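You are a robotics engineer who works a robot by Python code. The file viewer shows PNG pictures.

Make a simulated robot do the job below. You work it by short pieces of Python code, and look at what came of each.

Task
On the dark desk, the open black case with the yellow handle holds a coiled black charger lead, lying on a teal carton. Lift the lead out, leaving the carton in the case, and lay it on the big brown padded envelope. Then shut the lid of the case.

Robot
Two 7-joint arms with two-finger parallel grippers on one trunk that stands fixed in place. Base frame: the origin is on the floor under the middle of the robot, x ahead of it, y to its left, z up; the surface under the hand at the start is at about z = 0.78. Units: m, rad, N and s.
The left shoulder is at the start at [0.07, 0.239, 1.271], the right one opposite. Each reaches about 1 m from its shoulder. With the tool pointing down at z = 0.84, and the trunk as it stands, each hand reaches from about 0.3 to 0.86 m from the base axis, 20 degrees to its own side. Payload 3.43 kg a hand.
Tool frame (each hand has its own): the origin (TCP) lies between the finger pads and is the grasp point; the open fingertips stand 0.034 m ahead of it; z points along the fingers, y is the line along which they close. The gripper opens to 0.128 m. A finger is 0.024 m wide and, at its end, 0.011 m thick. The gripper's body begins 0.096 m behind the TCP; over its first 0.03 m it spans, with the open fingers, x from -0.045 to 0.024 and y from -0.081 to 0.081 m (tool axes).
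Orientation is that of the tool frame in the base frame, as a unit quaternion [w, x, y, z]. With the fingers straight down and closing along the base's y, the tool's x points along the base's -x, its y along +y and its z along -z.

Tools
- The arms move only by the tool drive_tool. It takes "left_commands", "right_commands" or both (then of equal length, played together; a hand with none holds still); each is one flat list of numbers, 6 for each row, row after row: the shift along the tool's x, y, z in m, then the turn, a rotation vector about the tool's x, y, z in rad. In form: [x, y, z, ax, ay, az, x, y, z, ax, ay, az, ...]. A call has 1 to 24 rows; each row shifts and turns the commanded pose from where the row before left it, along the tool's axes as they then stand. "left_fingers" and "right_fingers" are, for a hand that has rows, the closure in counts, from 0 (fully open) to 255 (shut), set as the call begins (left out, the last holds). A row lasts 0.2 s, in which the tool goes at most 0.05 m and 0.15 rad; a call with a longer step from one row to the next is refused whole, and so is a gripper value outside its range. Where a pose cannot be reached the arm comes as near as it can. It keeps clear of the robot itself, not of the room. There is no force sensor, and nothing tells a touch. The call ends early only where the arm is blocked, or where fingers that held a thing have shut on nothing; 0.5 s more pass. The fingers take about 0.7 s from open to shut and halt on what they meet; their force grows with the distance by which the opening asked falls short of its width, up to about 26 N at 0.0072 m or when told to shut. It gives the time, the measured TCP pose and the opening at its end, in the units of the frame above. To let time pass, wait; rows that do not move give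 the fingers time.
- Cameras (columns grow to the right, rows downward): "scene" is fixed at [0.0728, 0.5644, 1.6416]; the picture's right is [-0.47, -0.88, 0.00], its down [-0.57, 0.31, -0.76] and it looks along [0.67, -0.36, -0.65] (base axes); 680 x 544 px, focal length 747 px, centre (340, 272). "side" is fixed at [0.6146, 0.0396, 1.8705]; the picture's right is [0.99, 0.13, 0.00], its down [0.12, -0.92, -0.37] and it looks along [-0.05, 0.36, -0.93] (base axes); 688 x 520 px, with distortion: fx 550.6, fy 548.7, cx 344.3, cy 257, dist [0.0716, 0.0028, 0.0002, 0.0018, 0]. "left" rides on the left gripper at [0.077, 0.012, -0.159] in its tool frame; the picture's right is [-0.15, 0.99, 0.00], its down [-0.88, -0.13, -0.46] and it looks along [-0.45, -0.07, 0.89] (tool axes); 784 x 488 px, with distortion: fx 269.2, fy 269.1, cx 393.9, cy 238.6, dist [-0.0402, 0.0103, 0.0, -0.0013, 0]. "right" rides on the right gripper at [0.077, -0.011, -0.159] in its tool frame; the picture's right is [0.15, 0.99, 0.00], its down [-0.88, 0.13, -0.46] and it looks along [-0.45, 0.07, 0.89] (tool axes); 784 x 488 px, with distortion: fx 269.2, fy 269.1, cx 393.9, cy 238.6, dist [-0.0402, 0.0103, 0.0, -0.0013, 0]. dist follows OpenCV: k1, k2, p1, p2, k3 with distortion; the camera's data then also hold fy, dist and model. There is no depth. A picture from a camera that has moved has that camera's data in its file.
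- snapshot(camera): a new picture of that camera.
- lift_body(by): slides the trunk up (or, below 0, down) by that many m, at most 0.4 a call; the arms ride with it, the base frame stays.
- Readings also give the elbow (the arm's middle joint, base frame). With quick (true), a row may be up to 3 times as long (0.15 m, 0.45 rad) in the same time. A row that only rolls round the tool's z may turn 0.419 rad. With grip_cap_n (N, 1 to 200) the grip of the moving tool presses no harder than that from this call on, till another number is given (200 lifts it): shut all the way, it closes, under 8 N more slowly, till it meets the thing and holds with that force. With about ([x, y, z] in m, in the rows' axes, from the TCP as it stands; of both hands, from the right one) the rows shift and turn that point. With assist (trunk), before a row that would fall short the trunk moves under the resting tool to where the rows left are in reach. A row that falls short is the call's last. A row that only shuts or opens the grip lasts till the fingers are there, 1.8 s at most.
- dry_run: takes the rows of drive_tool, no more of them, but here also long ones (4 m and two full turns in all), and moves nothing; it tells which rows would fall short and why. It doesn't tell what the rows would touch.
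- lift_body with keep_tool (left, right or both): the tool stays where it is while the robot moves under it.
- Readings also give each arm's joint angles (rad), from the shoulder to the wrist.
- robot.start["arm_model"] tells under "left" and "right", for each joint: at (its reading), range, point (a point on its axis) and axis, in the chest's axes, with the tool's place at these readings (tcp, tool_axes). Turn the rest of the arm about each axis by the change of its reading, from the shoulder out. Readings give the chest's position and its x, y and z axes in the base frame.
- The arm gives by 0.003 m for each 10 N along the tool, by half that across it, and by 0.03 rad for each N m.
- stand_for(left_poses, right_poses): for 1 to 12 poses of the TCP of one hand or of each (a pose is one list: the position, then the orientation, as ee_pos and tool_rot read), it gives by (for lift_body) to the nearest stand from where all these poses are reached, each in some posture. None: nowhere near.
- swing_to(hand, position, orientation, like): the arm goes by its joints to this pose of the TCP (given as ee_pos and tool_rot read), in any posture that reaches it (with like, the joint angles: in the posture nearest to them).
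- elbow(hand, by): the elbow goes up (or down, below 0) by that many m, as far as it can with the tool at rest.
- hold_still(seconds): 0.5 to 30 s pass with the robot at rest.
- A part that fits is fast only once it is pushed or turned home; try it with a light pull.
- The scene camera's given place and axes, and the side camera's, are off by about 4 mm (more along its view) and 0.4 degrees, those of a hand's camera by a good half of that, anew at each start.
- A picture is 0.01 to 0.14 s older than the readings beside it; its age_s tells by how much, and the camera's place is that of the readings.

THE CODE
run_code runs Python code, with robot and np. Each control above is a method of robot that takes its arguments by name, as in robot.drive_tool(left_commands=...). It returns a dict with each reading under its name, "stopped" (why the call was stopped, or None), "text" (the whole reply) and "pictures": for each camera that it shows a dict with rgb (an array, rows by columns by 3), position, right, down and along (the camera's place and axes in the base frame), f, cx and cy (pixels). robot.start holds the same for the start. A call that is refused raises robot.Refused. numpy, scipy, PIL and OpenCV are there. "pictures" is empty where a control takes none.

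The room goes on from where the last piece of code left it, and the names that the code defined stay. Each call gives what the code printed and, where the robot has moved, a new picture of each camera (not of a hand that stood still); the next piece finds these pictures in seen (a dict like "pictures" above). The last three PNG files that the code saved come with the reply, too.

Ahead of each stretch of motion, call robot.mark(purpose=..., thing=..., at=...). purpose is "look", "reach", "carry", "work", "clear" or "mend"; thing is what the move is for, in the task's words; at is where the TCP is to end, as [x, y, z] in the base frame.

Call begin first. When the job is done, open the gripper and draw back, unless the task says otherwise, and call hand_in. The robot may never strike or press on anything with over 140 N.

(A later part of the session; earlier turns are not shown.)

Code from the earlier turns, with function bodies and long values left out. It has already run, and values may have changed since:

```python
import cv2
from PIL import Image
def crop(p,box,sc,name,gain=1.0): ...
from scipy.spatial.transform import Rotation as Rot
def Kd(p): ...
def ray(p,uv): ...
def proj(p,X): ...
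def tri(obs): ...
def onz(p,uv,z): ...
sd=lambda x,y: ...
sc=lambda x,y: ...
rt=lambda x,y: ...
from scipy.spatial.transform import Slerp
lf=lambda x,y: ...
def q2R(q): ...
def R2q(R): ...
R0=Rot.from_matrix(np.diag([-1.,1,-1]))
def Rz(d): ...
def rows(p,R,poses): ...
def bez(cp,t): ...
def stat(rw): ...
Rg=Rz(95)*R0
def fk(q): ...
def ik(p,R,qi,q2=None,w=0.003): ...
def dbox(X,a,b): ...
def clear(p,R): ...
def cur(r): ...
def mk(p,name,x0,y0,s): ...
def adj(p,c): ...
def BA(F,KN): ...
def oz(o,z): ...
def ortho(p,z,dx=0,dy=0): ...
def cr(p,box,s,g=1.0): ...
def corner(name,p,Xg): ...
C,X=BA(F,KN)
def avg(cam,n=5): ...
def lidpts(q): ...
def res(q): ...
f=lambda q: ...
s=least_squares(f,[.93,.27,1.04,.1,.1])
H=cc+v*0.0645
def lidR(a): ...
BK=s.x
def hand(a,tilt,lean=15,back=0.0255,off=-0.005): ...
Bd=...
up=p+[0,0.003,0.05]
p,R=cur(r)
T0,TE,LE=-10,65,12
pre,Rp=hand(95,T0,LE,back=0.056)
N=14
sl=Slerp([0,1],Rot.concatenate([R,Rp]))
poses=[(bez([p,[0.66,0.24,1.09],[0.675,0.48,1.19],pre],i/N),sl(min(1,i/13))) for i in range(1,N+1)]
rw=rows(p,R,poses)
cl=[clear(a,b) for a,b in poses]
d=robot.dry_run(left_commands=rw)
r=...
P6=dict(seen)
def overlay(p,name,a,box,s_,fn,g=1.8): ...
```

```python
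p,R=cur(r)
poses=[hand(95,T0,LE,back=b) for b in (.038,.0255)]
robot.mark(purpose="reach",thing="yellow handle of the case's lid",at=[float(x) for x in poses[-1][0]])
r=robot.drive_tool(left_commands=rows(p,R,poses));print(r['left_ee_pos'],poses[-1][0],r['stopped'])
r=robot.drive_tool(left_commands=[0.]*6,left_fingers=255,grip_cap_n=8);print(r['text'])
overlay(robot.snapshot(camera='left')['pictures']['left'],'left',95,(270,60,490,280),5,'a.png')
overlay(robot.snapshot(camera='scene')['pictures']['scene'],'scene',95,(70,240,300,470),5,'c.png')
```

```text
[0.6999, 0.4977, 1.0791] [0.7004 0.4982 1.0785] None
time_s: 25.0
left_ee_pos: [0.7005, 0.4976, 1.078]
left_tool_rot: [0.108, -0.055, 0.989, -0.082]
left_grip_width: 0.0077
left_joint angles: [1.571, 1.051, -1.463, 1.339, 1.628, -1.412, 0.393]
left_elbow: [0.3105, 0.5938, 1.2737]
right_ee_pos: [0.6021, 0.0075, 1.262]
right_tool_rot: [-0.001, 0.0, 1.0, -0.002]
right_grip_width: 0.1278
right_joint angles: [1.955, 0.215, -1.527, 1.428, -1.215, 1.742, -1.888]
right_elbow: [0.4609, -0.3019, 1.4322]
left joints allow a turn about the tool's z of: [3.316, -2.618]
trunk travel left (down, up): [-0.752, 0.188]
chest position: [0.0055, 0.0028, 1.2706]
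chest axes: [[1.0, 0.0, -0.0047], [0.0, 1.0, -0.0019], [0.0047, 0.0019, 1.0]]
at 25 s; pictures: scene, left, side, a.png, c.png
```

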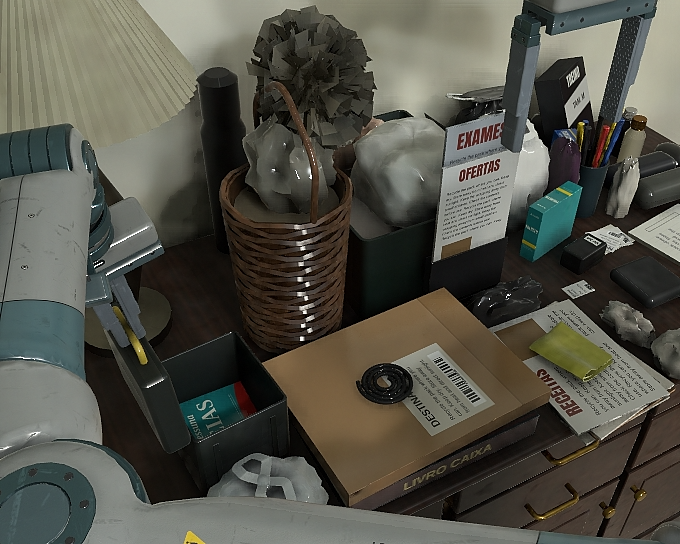

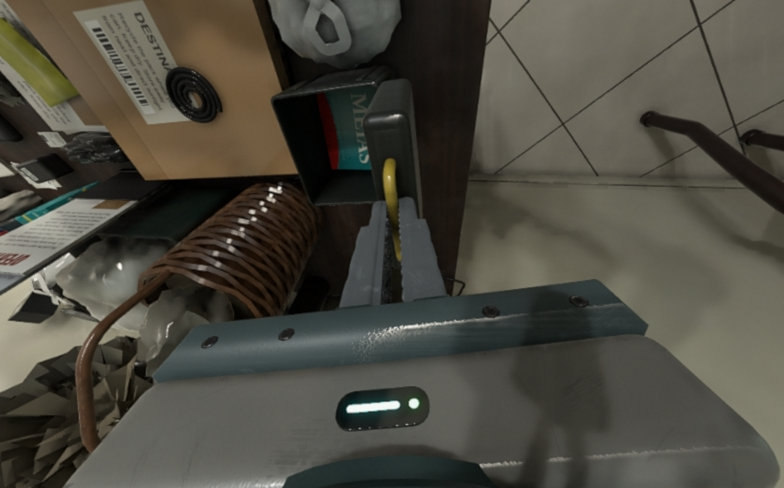

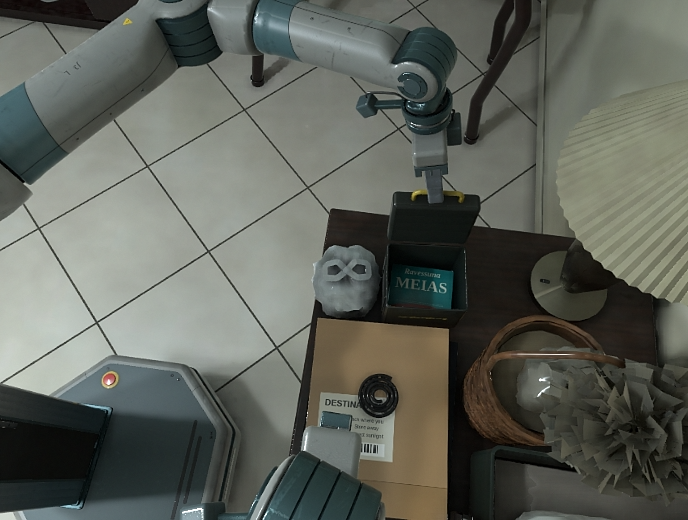

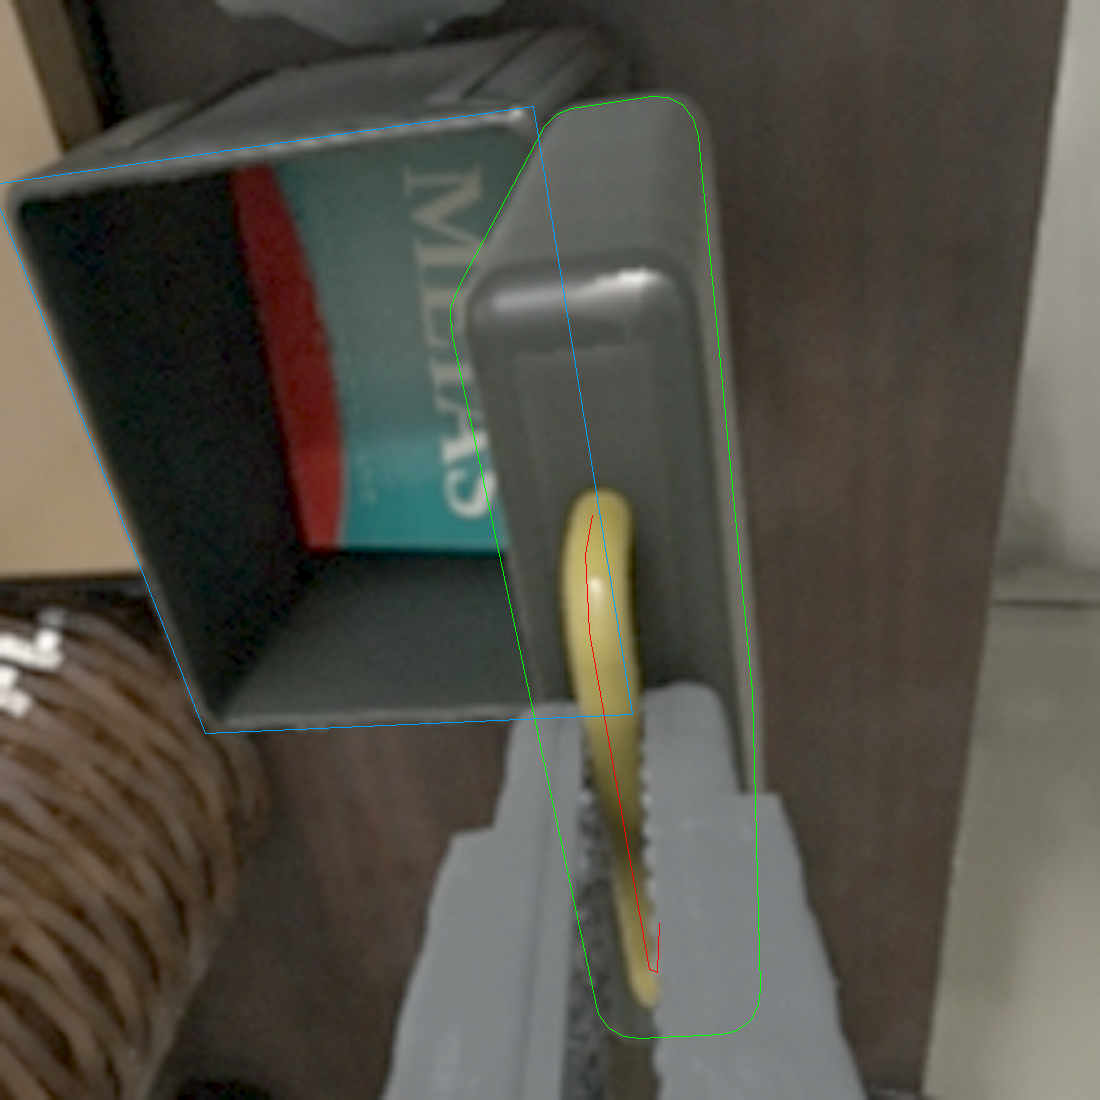

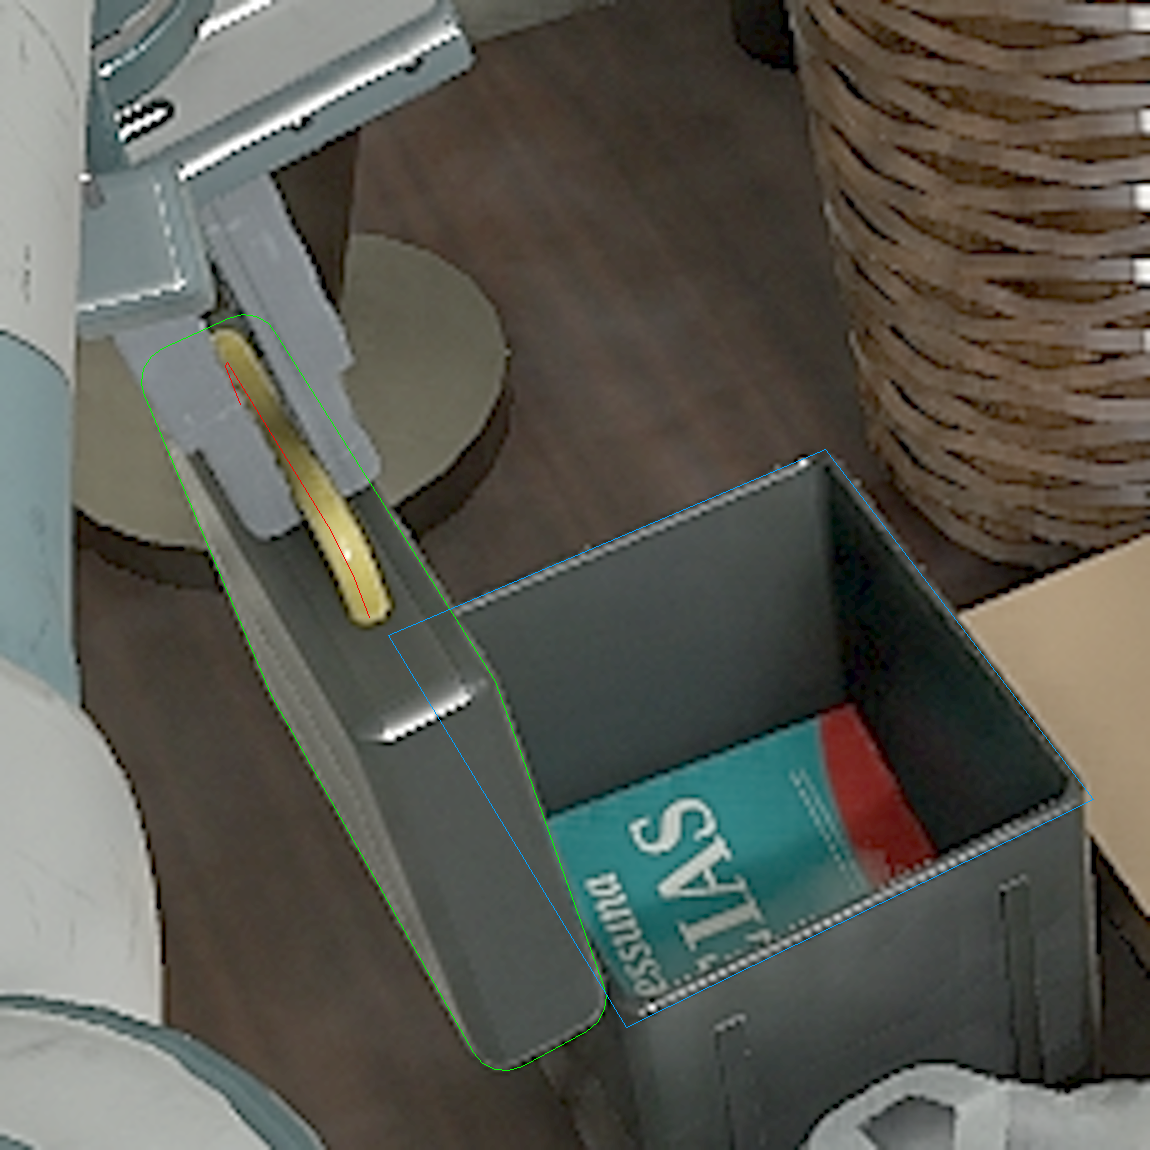

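```python
def arcp(a,**k): return hand(a,T0+(TE-T0)*(95-a)/95,LE,**k)
p,R=cur(r)
d=robot.dry_run(left_commands=rows(p,R,[arcp(a) for a in np.linspace(90,0,19)]));print(d['text'])
if 'would fall short' not in d['text']:
    robot.mark(purpose="work",thing="lid of the case",at=[float(x) for x in arcp(0)[0]])
    r=robot.drive_tool(left_commands=rows(p,R,[arcp(a) for a in (93,89,84,78,72,66,60,55)]));print(r['text'],arcp(55)[0])
    overlay(robot.snapshot(camera='left')['pictures']['left'],'left',55,(270,60,490,280),4,'a.png')
    overlay(robot.snapshot(camera='side')['pictures']['side'],'side',55,(360,190,500,340),6,'b.png')
```

```text
every row is in reach
time_s: 27.2
left_ee_pos: [0.7077, 0.3808, 1.0618]
left_tool_rot: [0.098, -0.022, 0.976, 0.191]
left_grip_width: 0.0077
left_joint angles: [1.653, 0.759, -1.676, 1.569, 1.22, -1.67, 0.84]
left_elbow: [0.4026, 0.5114, 1.2935]
right_ee_pos: [0.6018, 0.0074, 1.2621]
right_tool_rot: [-0.001, 0.0, 1.0, -0.002]
right_grip_width: 0.1278
right_joint angles: [1.957, 0.211, -1.527, 1.426, -1.215, 1.744, -1.887]
right_elbow: [0.4663, -0.2981, 1.4337]
left joints allow a turn about the tool's z of: [3.84, -2.269]
trunk travel left (down, up): [-0.752, 0.188]
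chest position: [0.0062, 0.0002, 1.2703]
chest axes: [[1.0, -0.0002, -0.0047], [0.0002, 1.0, -0.001], [0.0047, 0.001, 1.0]] [0.7105 0.3823 1.0616]
at 27 s; pictures: scene, left, side, a.png, b.png
```

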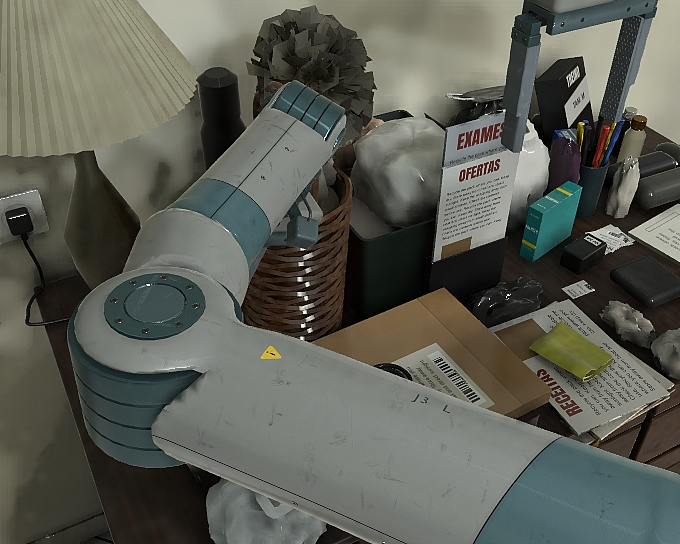

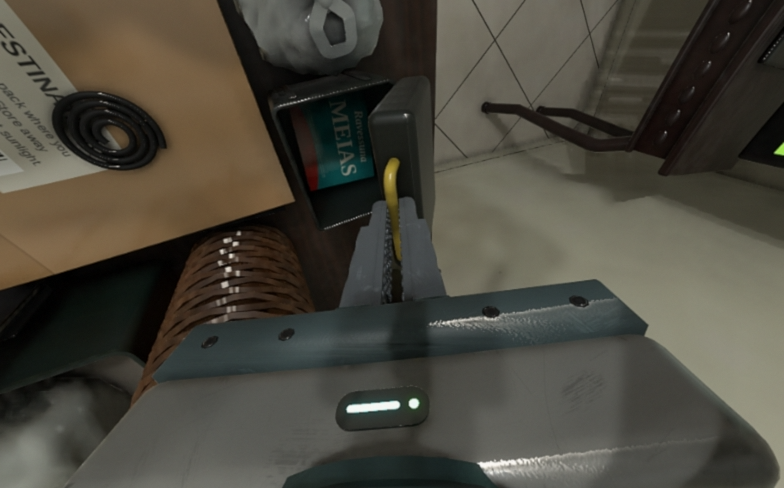

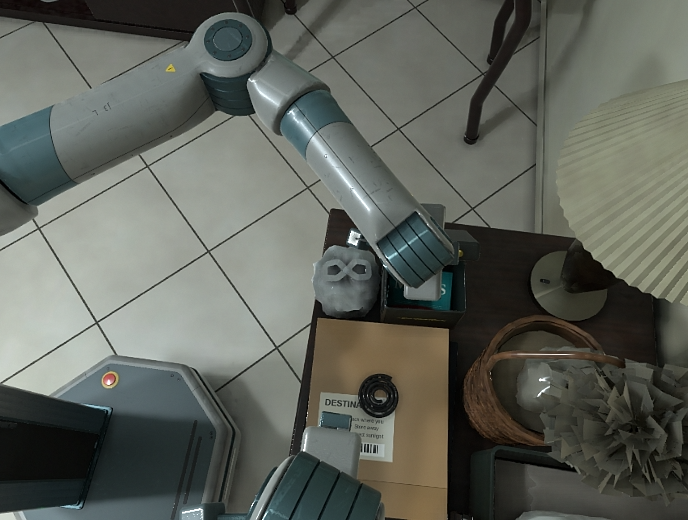

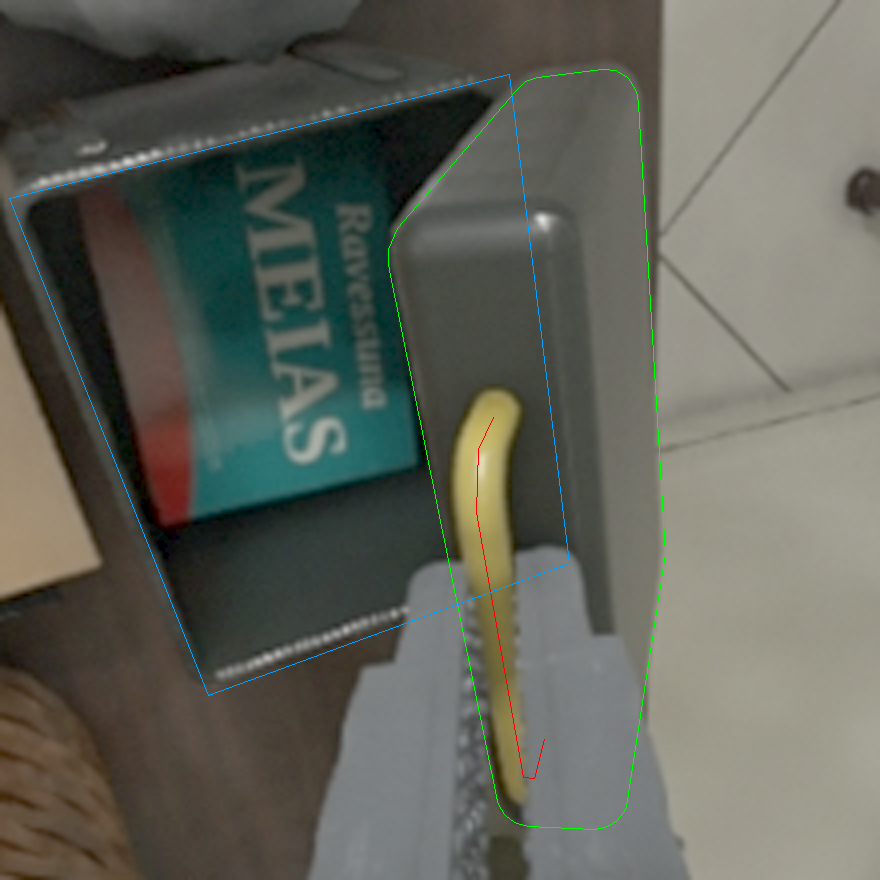

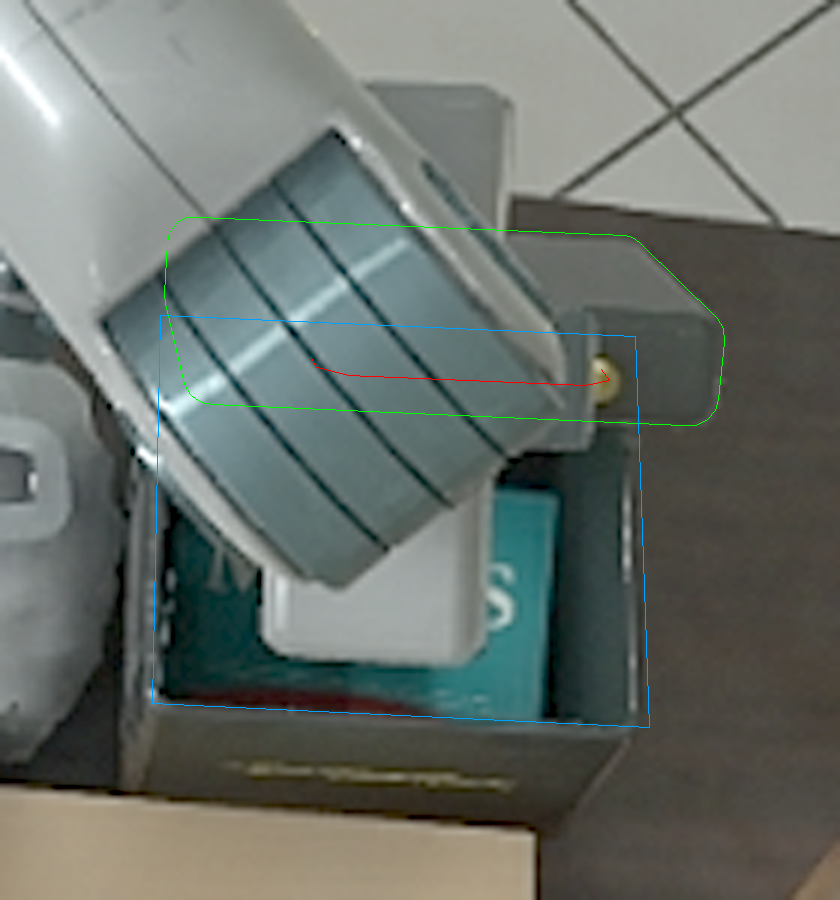

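```python
p,R=cur(r);pc,Rc=arcp(55)
pm=(p+pc)/2;Rm=Slerp([0,1],Rot.concatenate([R,Rc]))(.5)
r=robot.drive_tool(left_commands=rows(pm,Rm,[arcp(a) for a in (52,47,41,35,29,23,17,12,8,4.5,2,0.7)]));print(r['text'],arcp(.7)[0])
overlay(robot.snapshot(camera='left')['pictures']['left'],'left',0,(270,60,490,280),4,'a.png')
overlay(robot.snapshot(camera='side')['pictures']['side'],'side',0,(360,210,500,360),6,'b.png')
crop(robot.snapshot(camera='left')['pictures']['left'],(290,70,470,250),6,'c.png',2.2)
```

```text
time_s: 30.6
left_ee_pos: [0.7177, 0.2909, 0.9361]
left_tool_rot: [0.068, 0.019, 0.844, 0.532]
left_grip_width: 0.0077
left_joint angles: [1.463, 0.209, -2.087, 1.183, 0.96, -1.93, 1.004]
left_elbow: [0.4908, 0.3011, 1.2092]
right_ee_pos: [0.6031, 0.0068, 1.2602]
right_tool_rot: [-0.001, 0.0, 1.0, -0.002]
right_grip_width: 0.1278
right_joint angles: [1.955, 0.211, -1.527, 1.428, -1.216, 1.742, -1.887]
right_elbow: [0.4616, -0.2986, 1.431]
left joints allow a turn about the tool's z of: [4.014, -2.094]
trunk travel left (down, up): [-0.752, 0.188]
chest position: [0.0068, 0.0003, 1.2709]
chest axes: [[1.0, 0.0, -0.005], [0.0, 1.0, -0.0003], [0.005, 0.0003, 1.0]] [0.7185 0.2913 0.9346]
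at 31 s; pictures: scene, left, side, a.png, b.png, c.png
```

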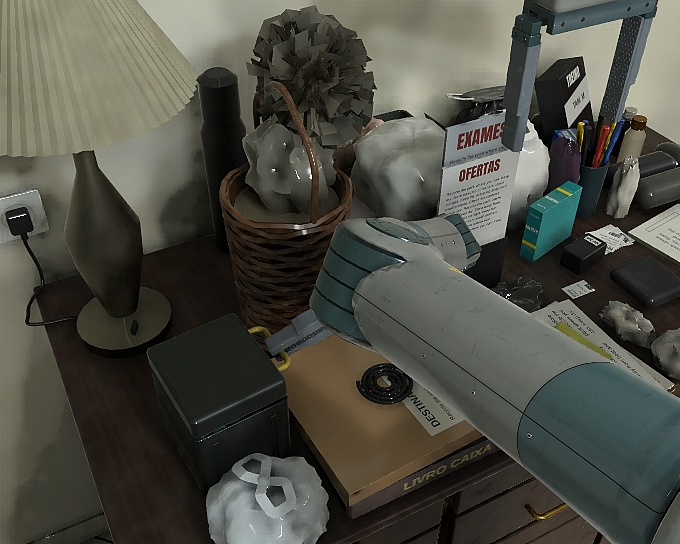

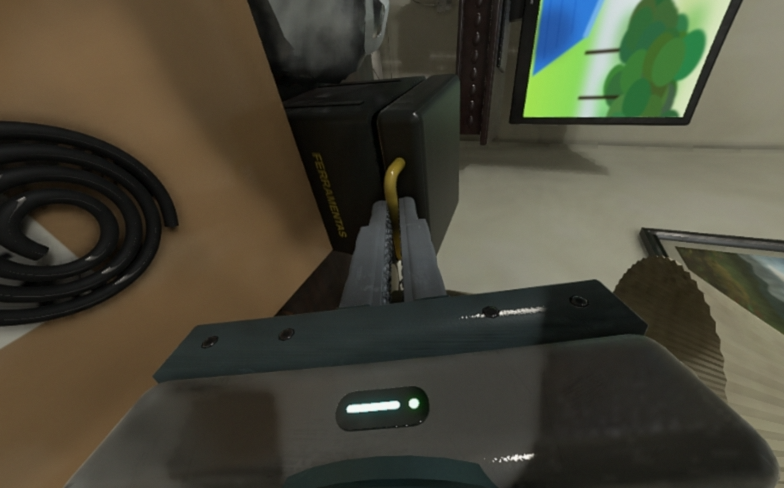

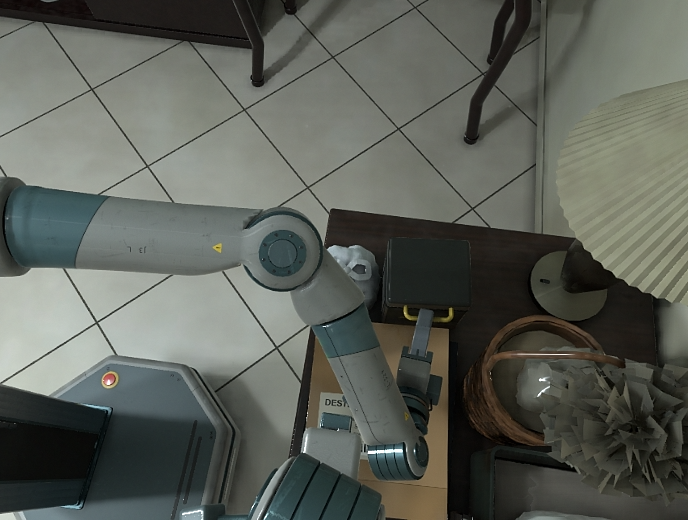

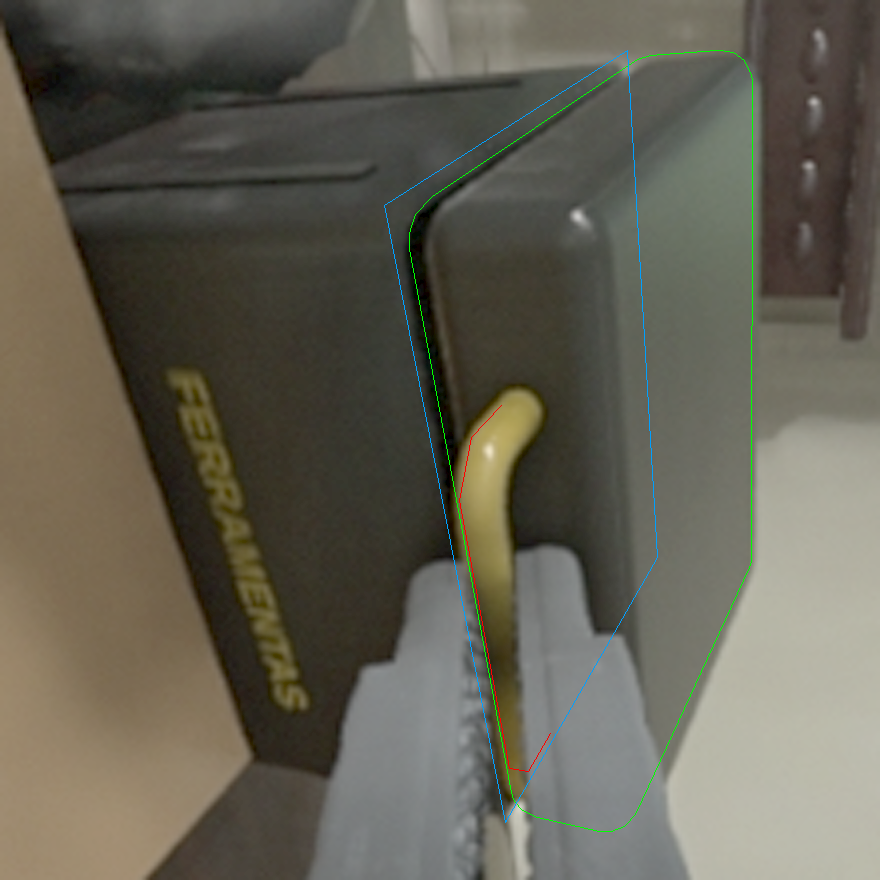

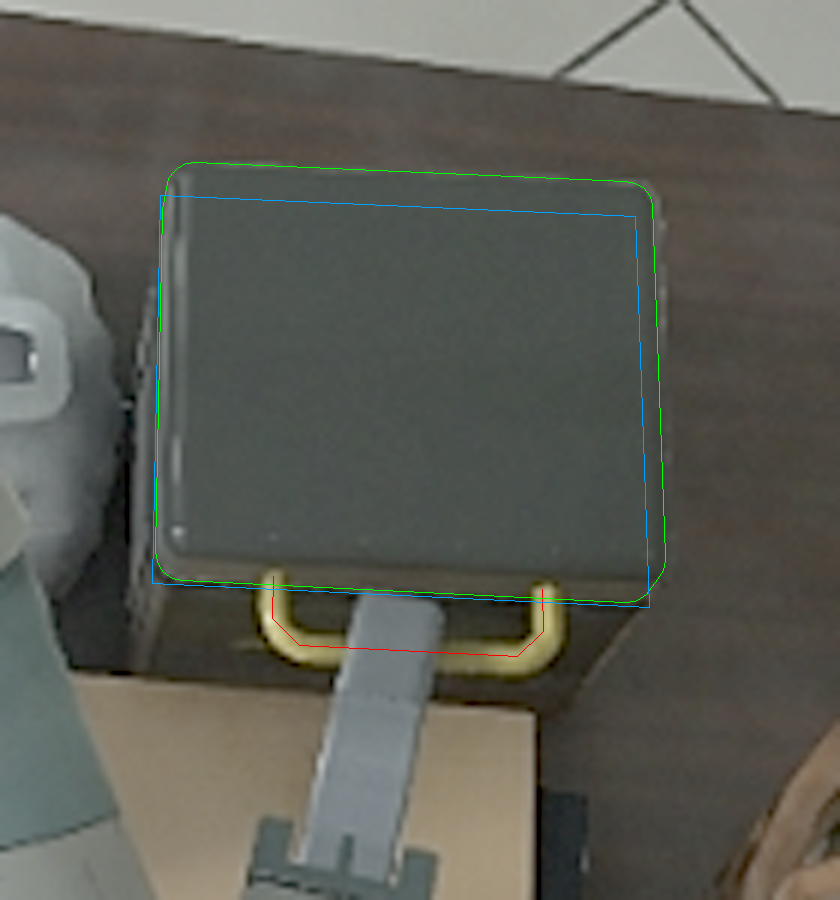

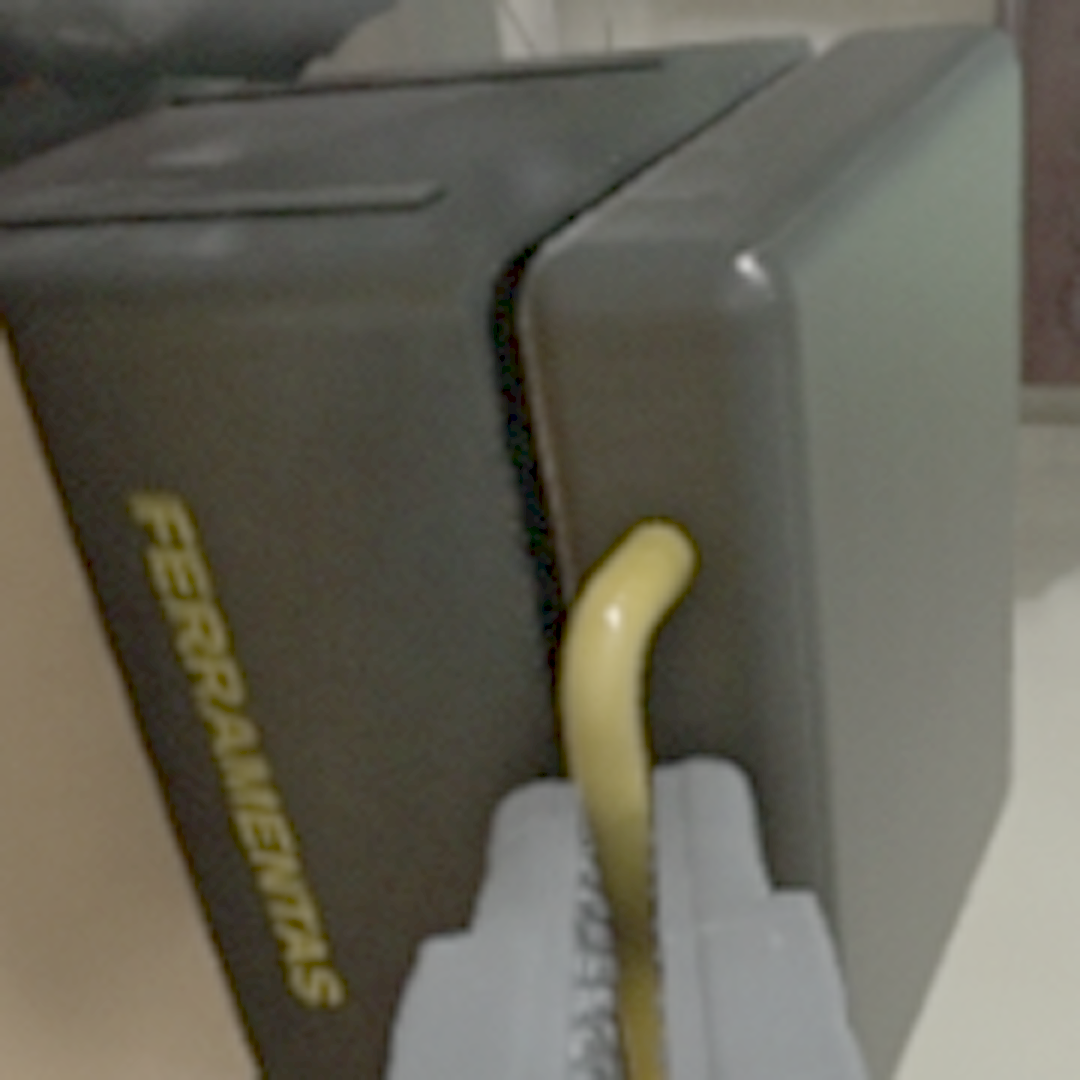

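```python
p,R=cur(r)
t_=p+[0,0,-0.0038]
robot.mark(purpose="work",thing="lid of the case",at=[float(x) for x in t_])
r=robot.drive_tool(left_commands=rows(p,R,[(t_,R)]));print(r['text'])
crop(robot.snapshot(camera='left')['pictures']['left'],(290,70,470,250),6,'c.png',2.2)
crop(robot.snapshot(camera='scene')['pictures']['scene'],(130,290,340,500),5,'b.png',2.0)
```

```text
time_s: 31.3
left_ee_pos: [0.7192, 0.2909, 0.9324]
left_tool_rot: [0.068, 0.018, 0.844, 0.532]
left_grip_width: 0.0077
left_joint angles: [1.454, 0.206, -2.087, 1.171, 0.956, -1.927, 1.004]
left_elbow: [0.4918, 0.2993, 1.2071]
right_ee_pos: [0.6032, 0.0066, 1.2602]
right_tool_rot: [-0.001, 0.0, 1.0, -0.002]
right_grip_width: 0.1278
right_joint angles: [1.955, 0.211, -1.527, 1.426, -1.216, 1.742, -1.887]
right_elbow: [0.4629, -0.2986, 1.4317]
left joints allow a turn about the tool's z of: [4.014, -2.094]
trunk travel left (down, up): [-0.752, 0.188]
chest position: [0.0066, -0.0, 1.2709]
chest axes: [[1.0, -0.0001, -0.0049], [0.0001, 1.0, -0.0001], [0.0049, 0.0001, 1.0]]
at 31 s; pictures: scene, left, side, c.png, b.png
```

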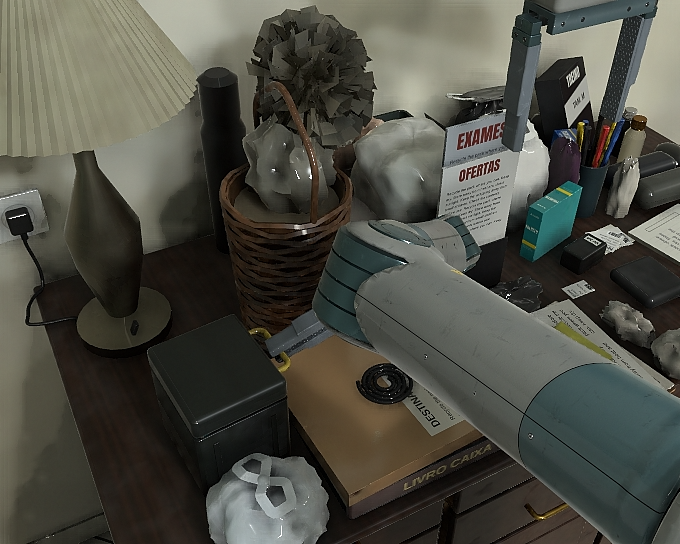

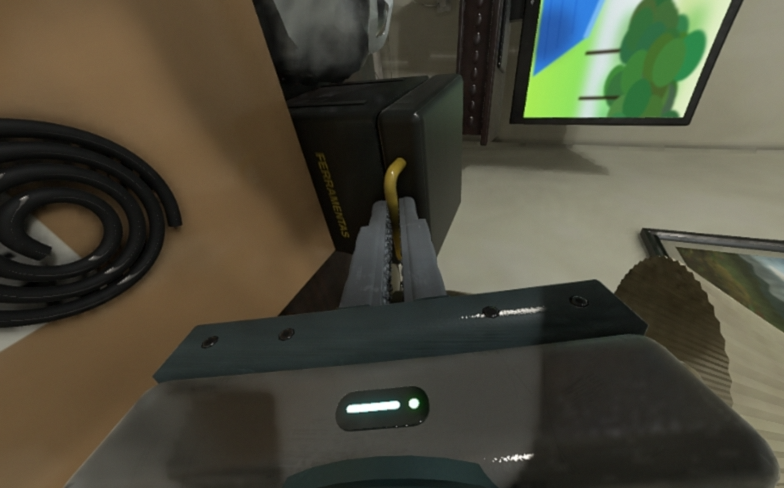

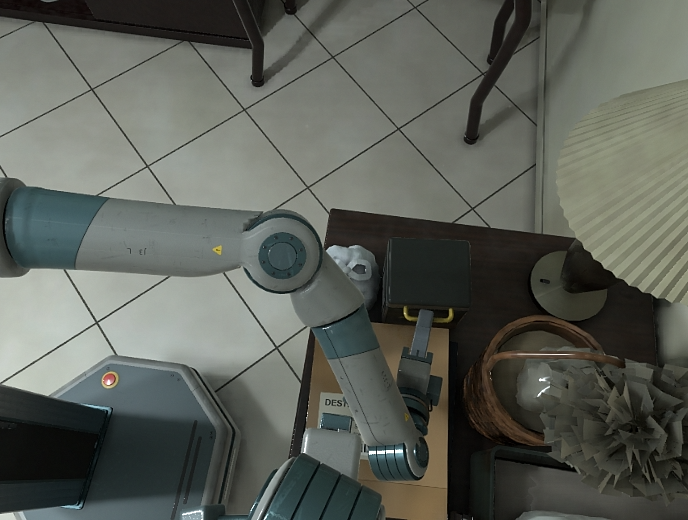

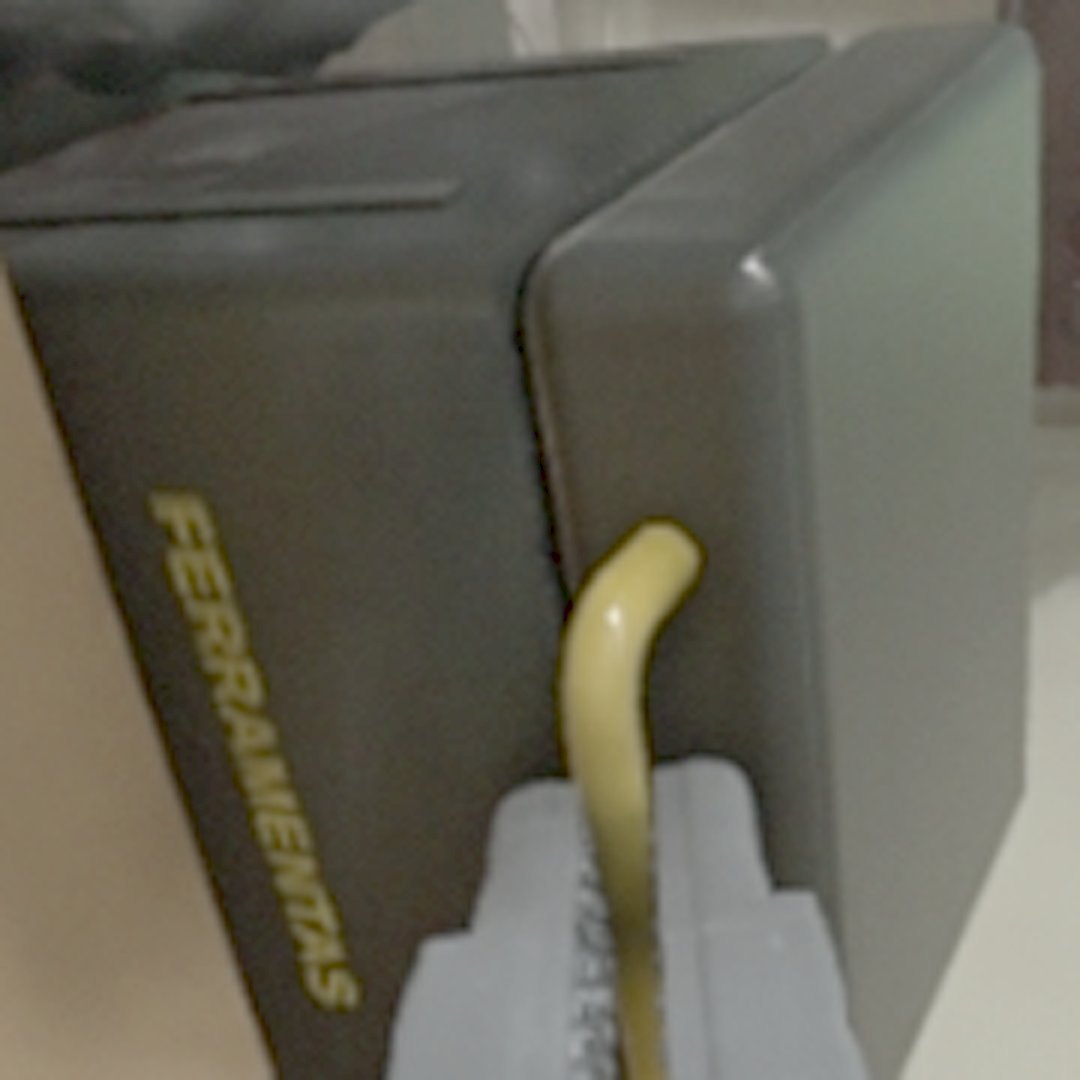

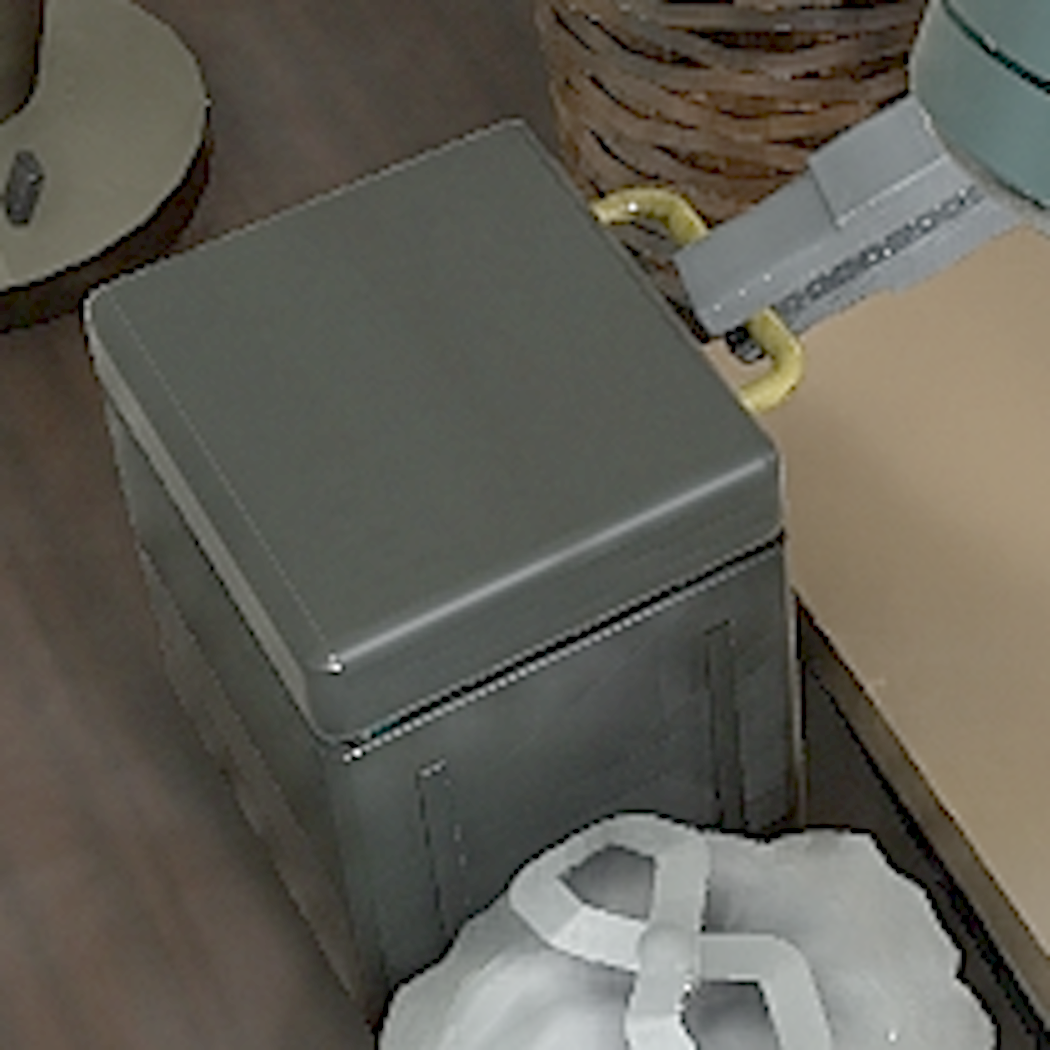

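```python
p,R=cur(r)
b1=p-R.apply([0,0,.035])
end=np.array([0.62,0.29,1.05]);Re=hand(0,25,LE)[1]
sl=Slerp([0,1],Rot.concatenate([R,Re]));N=7
ps2=[(bez([b1,b1+[-.03,-.005,.07],end],i/N),sl(i/N)) for i in range(1,N+1)]
ps1=[(p,R),(p,R),(p-R.apply([0,0,.012]),R),(b1,R)]
d=robot.dry_run(left_commands=rows(p,R,ps1+ps2));print(d['text'])
if 'would fall short' not in d['text']:
    robot.mark(purpose="clear",thing="lid of the case",at=[float(x) for x in end])
    r=robot.drive_tool(left_commands=rows(p,R,ps1),left_fingers=213);print(r['left_ee_pos'],r['left_grip_width'],r['stopped'])
    p,R=cur(r)
    r=robot.drive_tool(left_commands=rows(p,R,ps2),left_fingers=60);print(r['text'])
    crop(avg('scene'),(130,280,480,520),3,'b.png',1.8)
    overlay(avg('scene'),'scene',0,(130,290,340,500),5,'a.png')
```

```text
every row is in reach
[0.7144, 0.2595, 0.9462] 0.0214 None
time_s: 34.9
left_ee_pos: [0.6194, 0.2899, 1.0508]
left_tool_rot: [0.098, -0.016, 0.971, 0.217]
left_grip_width: 0.0975
left_joint angles: [1.77, 0.675, -1.871, 1.901, 1.323, -1.702, 1.241]
left_elbow: [0.4194, 0.4814, 1.3334]
right_ee_pos: [0.6023, 0.0071, 1.2607]
right_tool_rot: [-0.001, 0.0, 1.0, -0.002]
right_grip_width: 0.1278
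right_joint angles: [1.955, 0.211, -1.529, 1.424, -1.215, 1.742, -1.89]
right_elbow: [0.4634, -0.2954, 1.4304]
left joints allow a turn about the tool's z of: [4.189, -1.745]
trunk travel left (down, up): [-0.752, 0.188]
chest position: [0.0054, 0.0015, 1.272]
chest axes: [[1.0, -0.0001, -0.0044], [0.0001, 1.0, -0.001], [0.0044, 0.001, 1.0]]
at 35 s; pictures: scene, left, side, b.png, a.png
```

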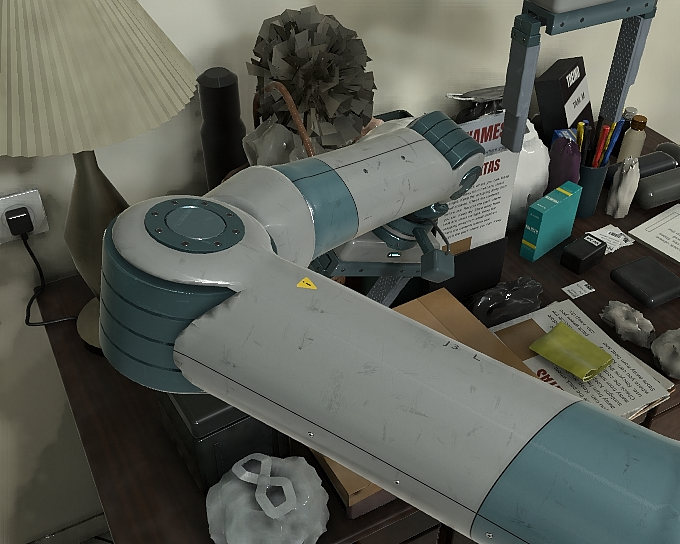

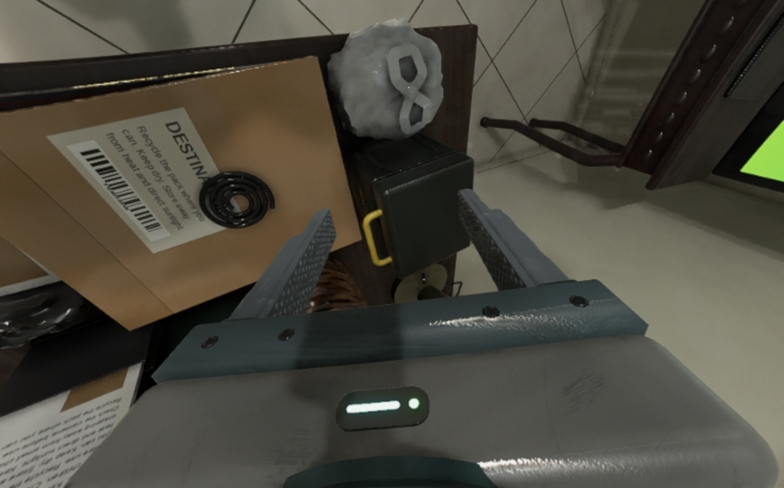

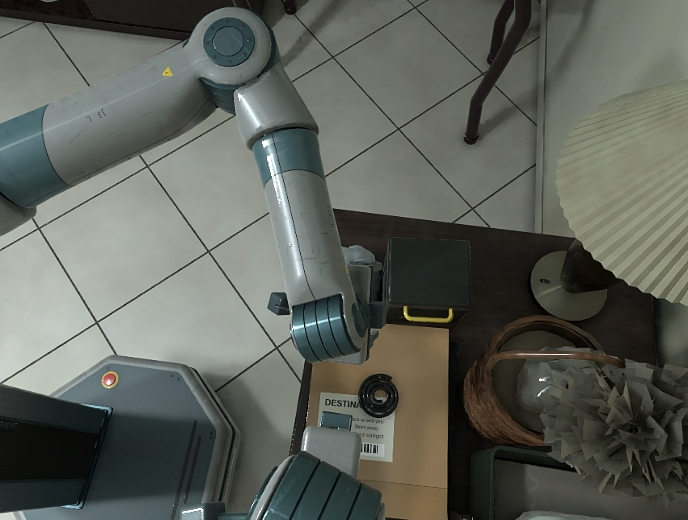

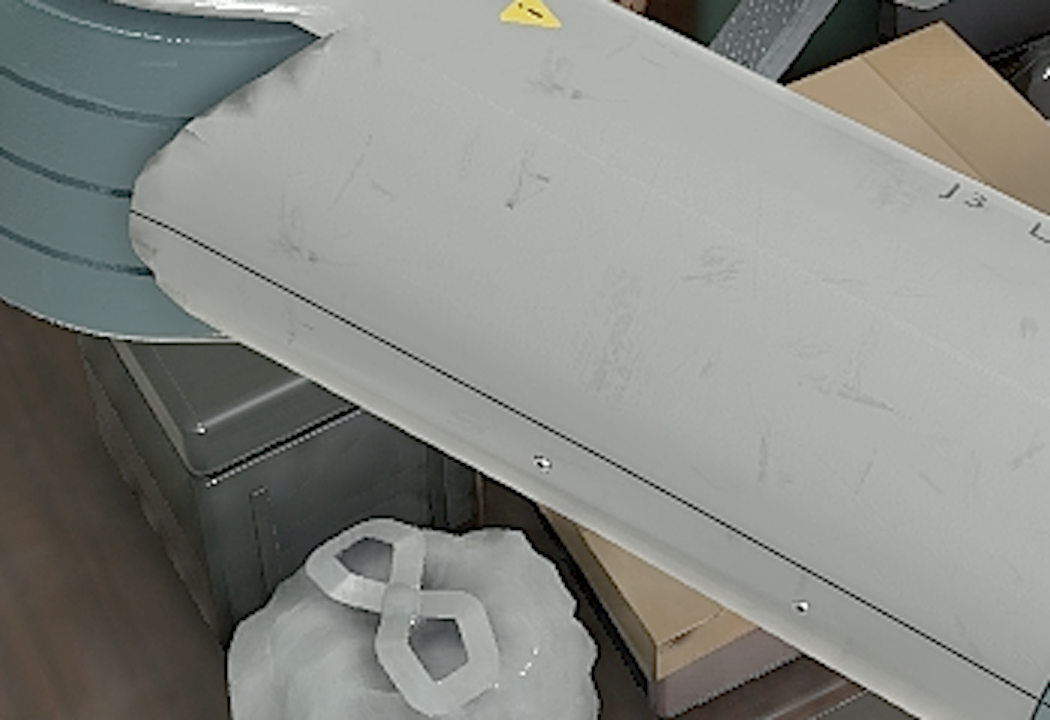

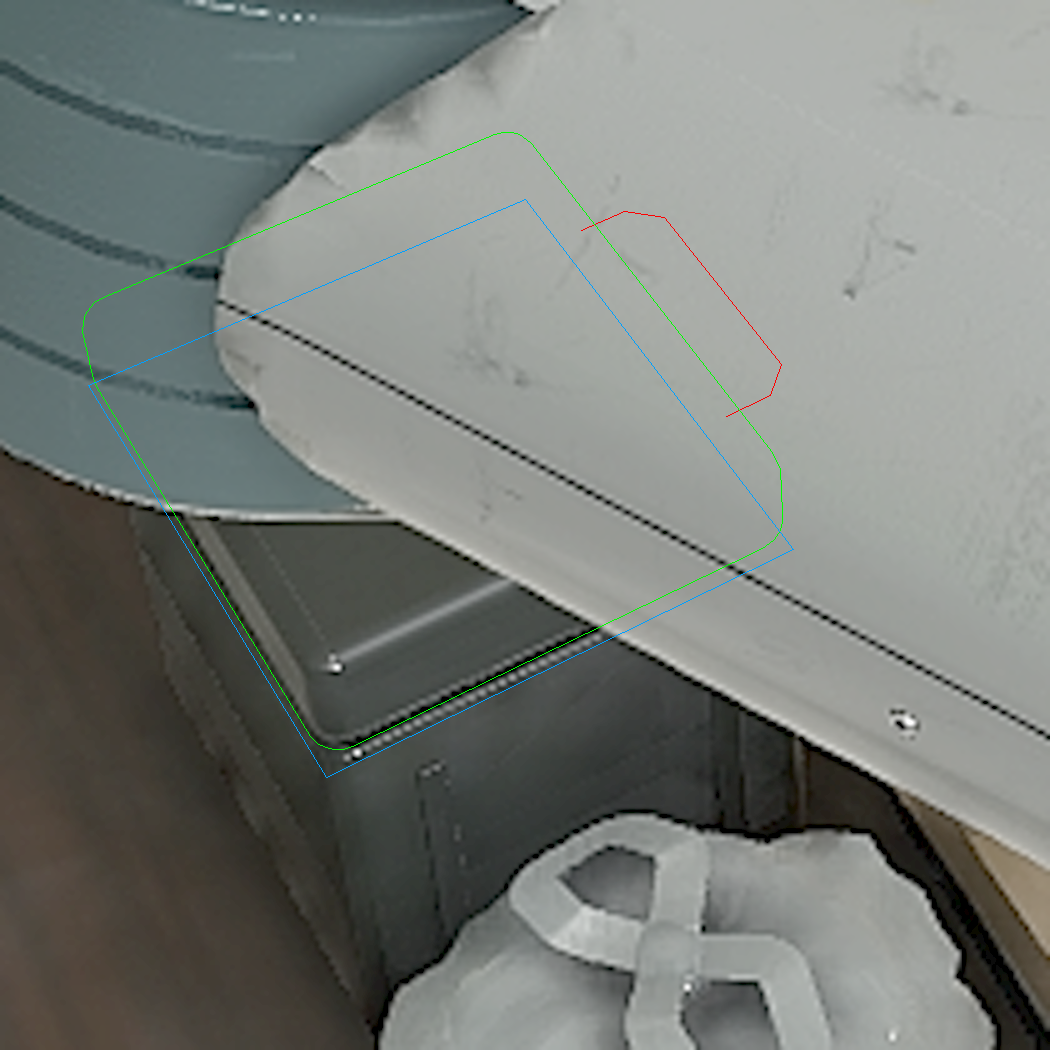

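Request:
hand_in()

```text
Handed in.
```

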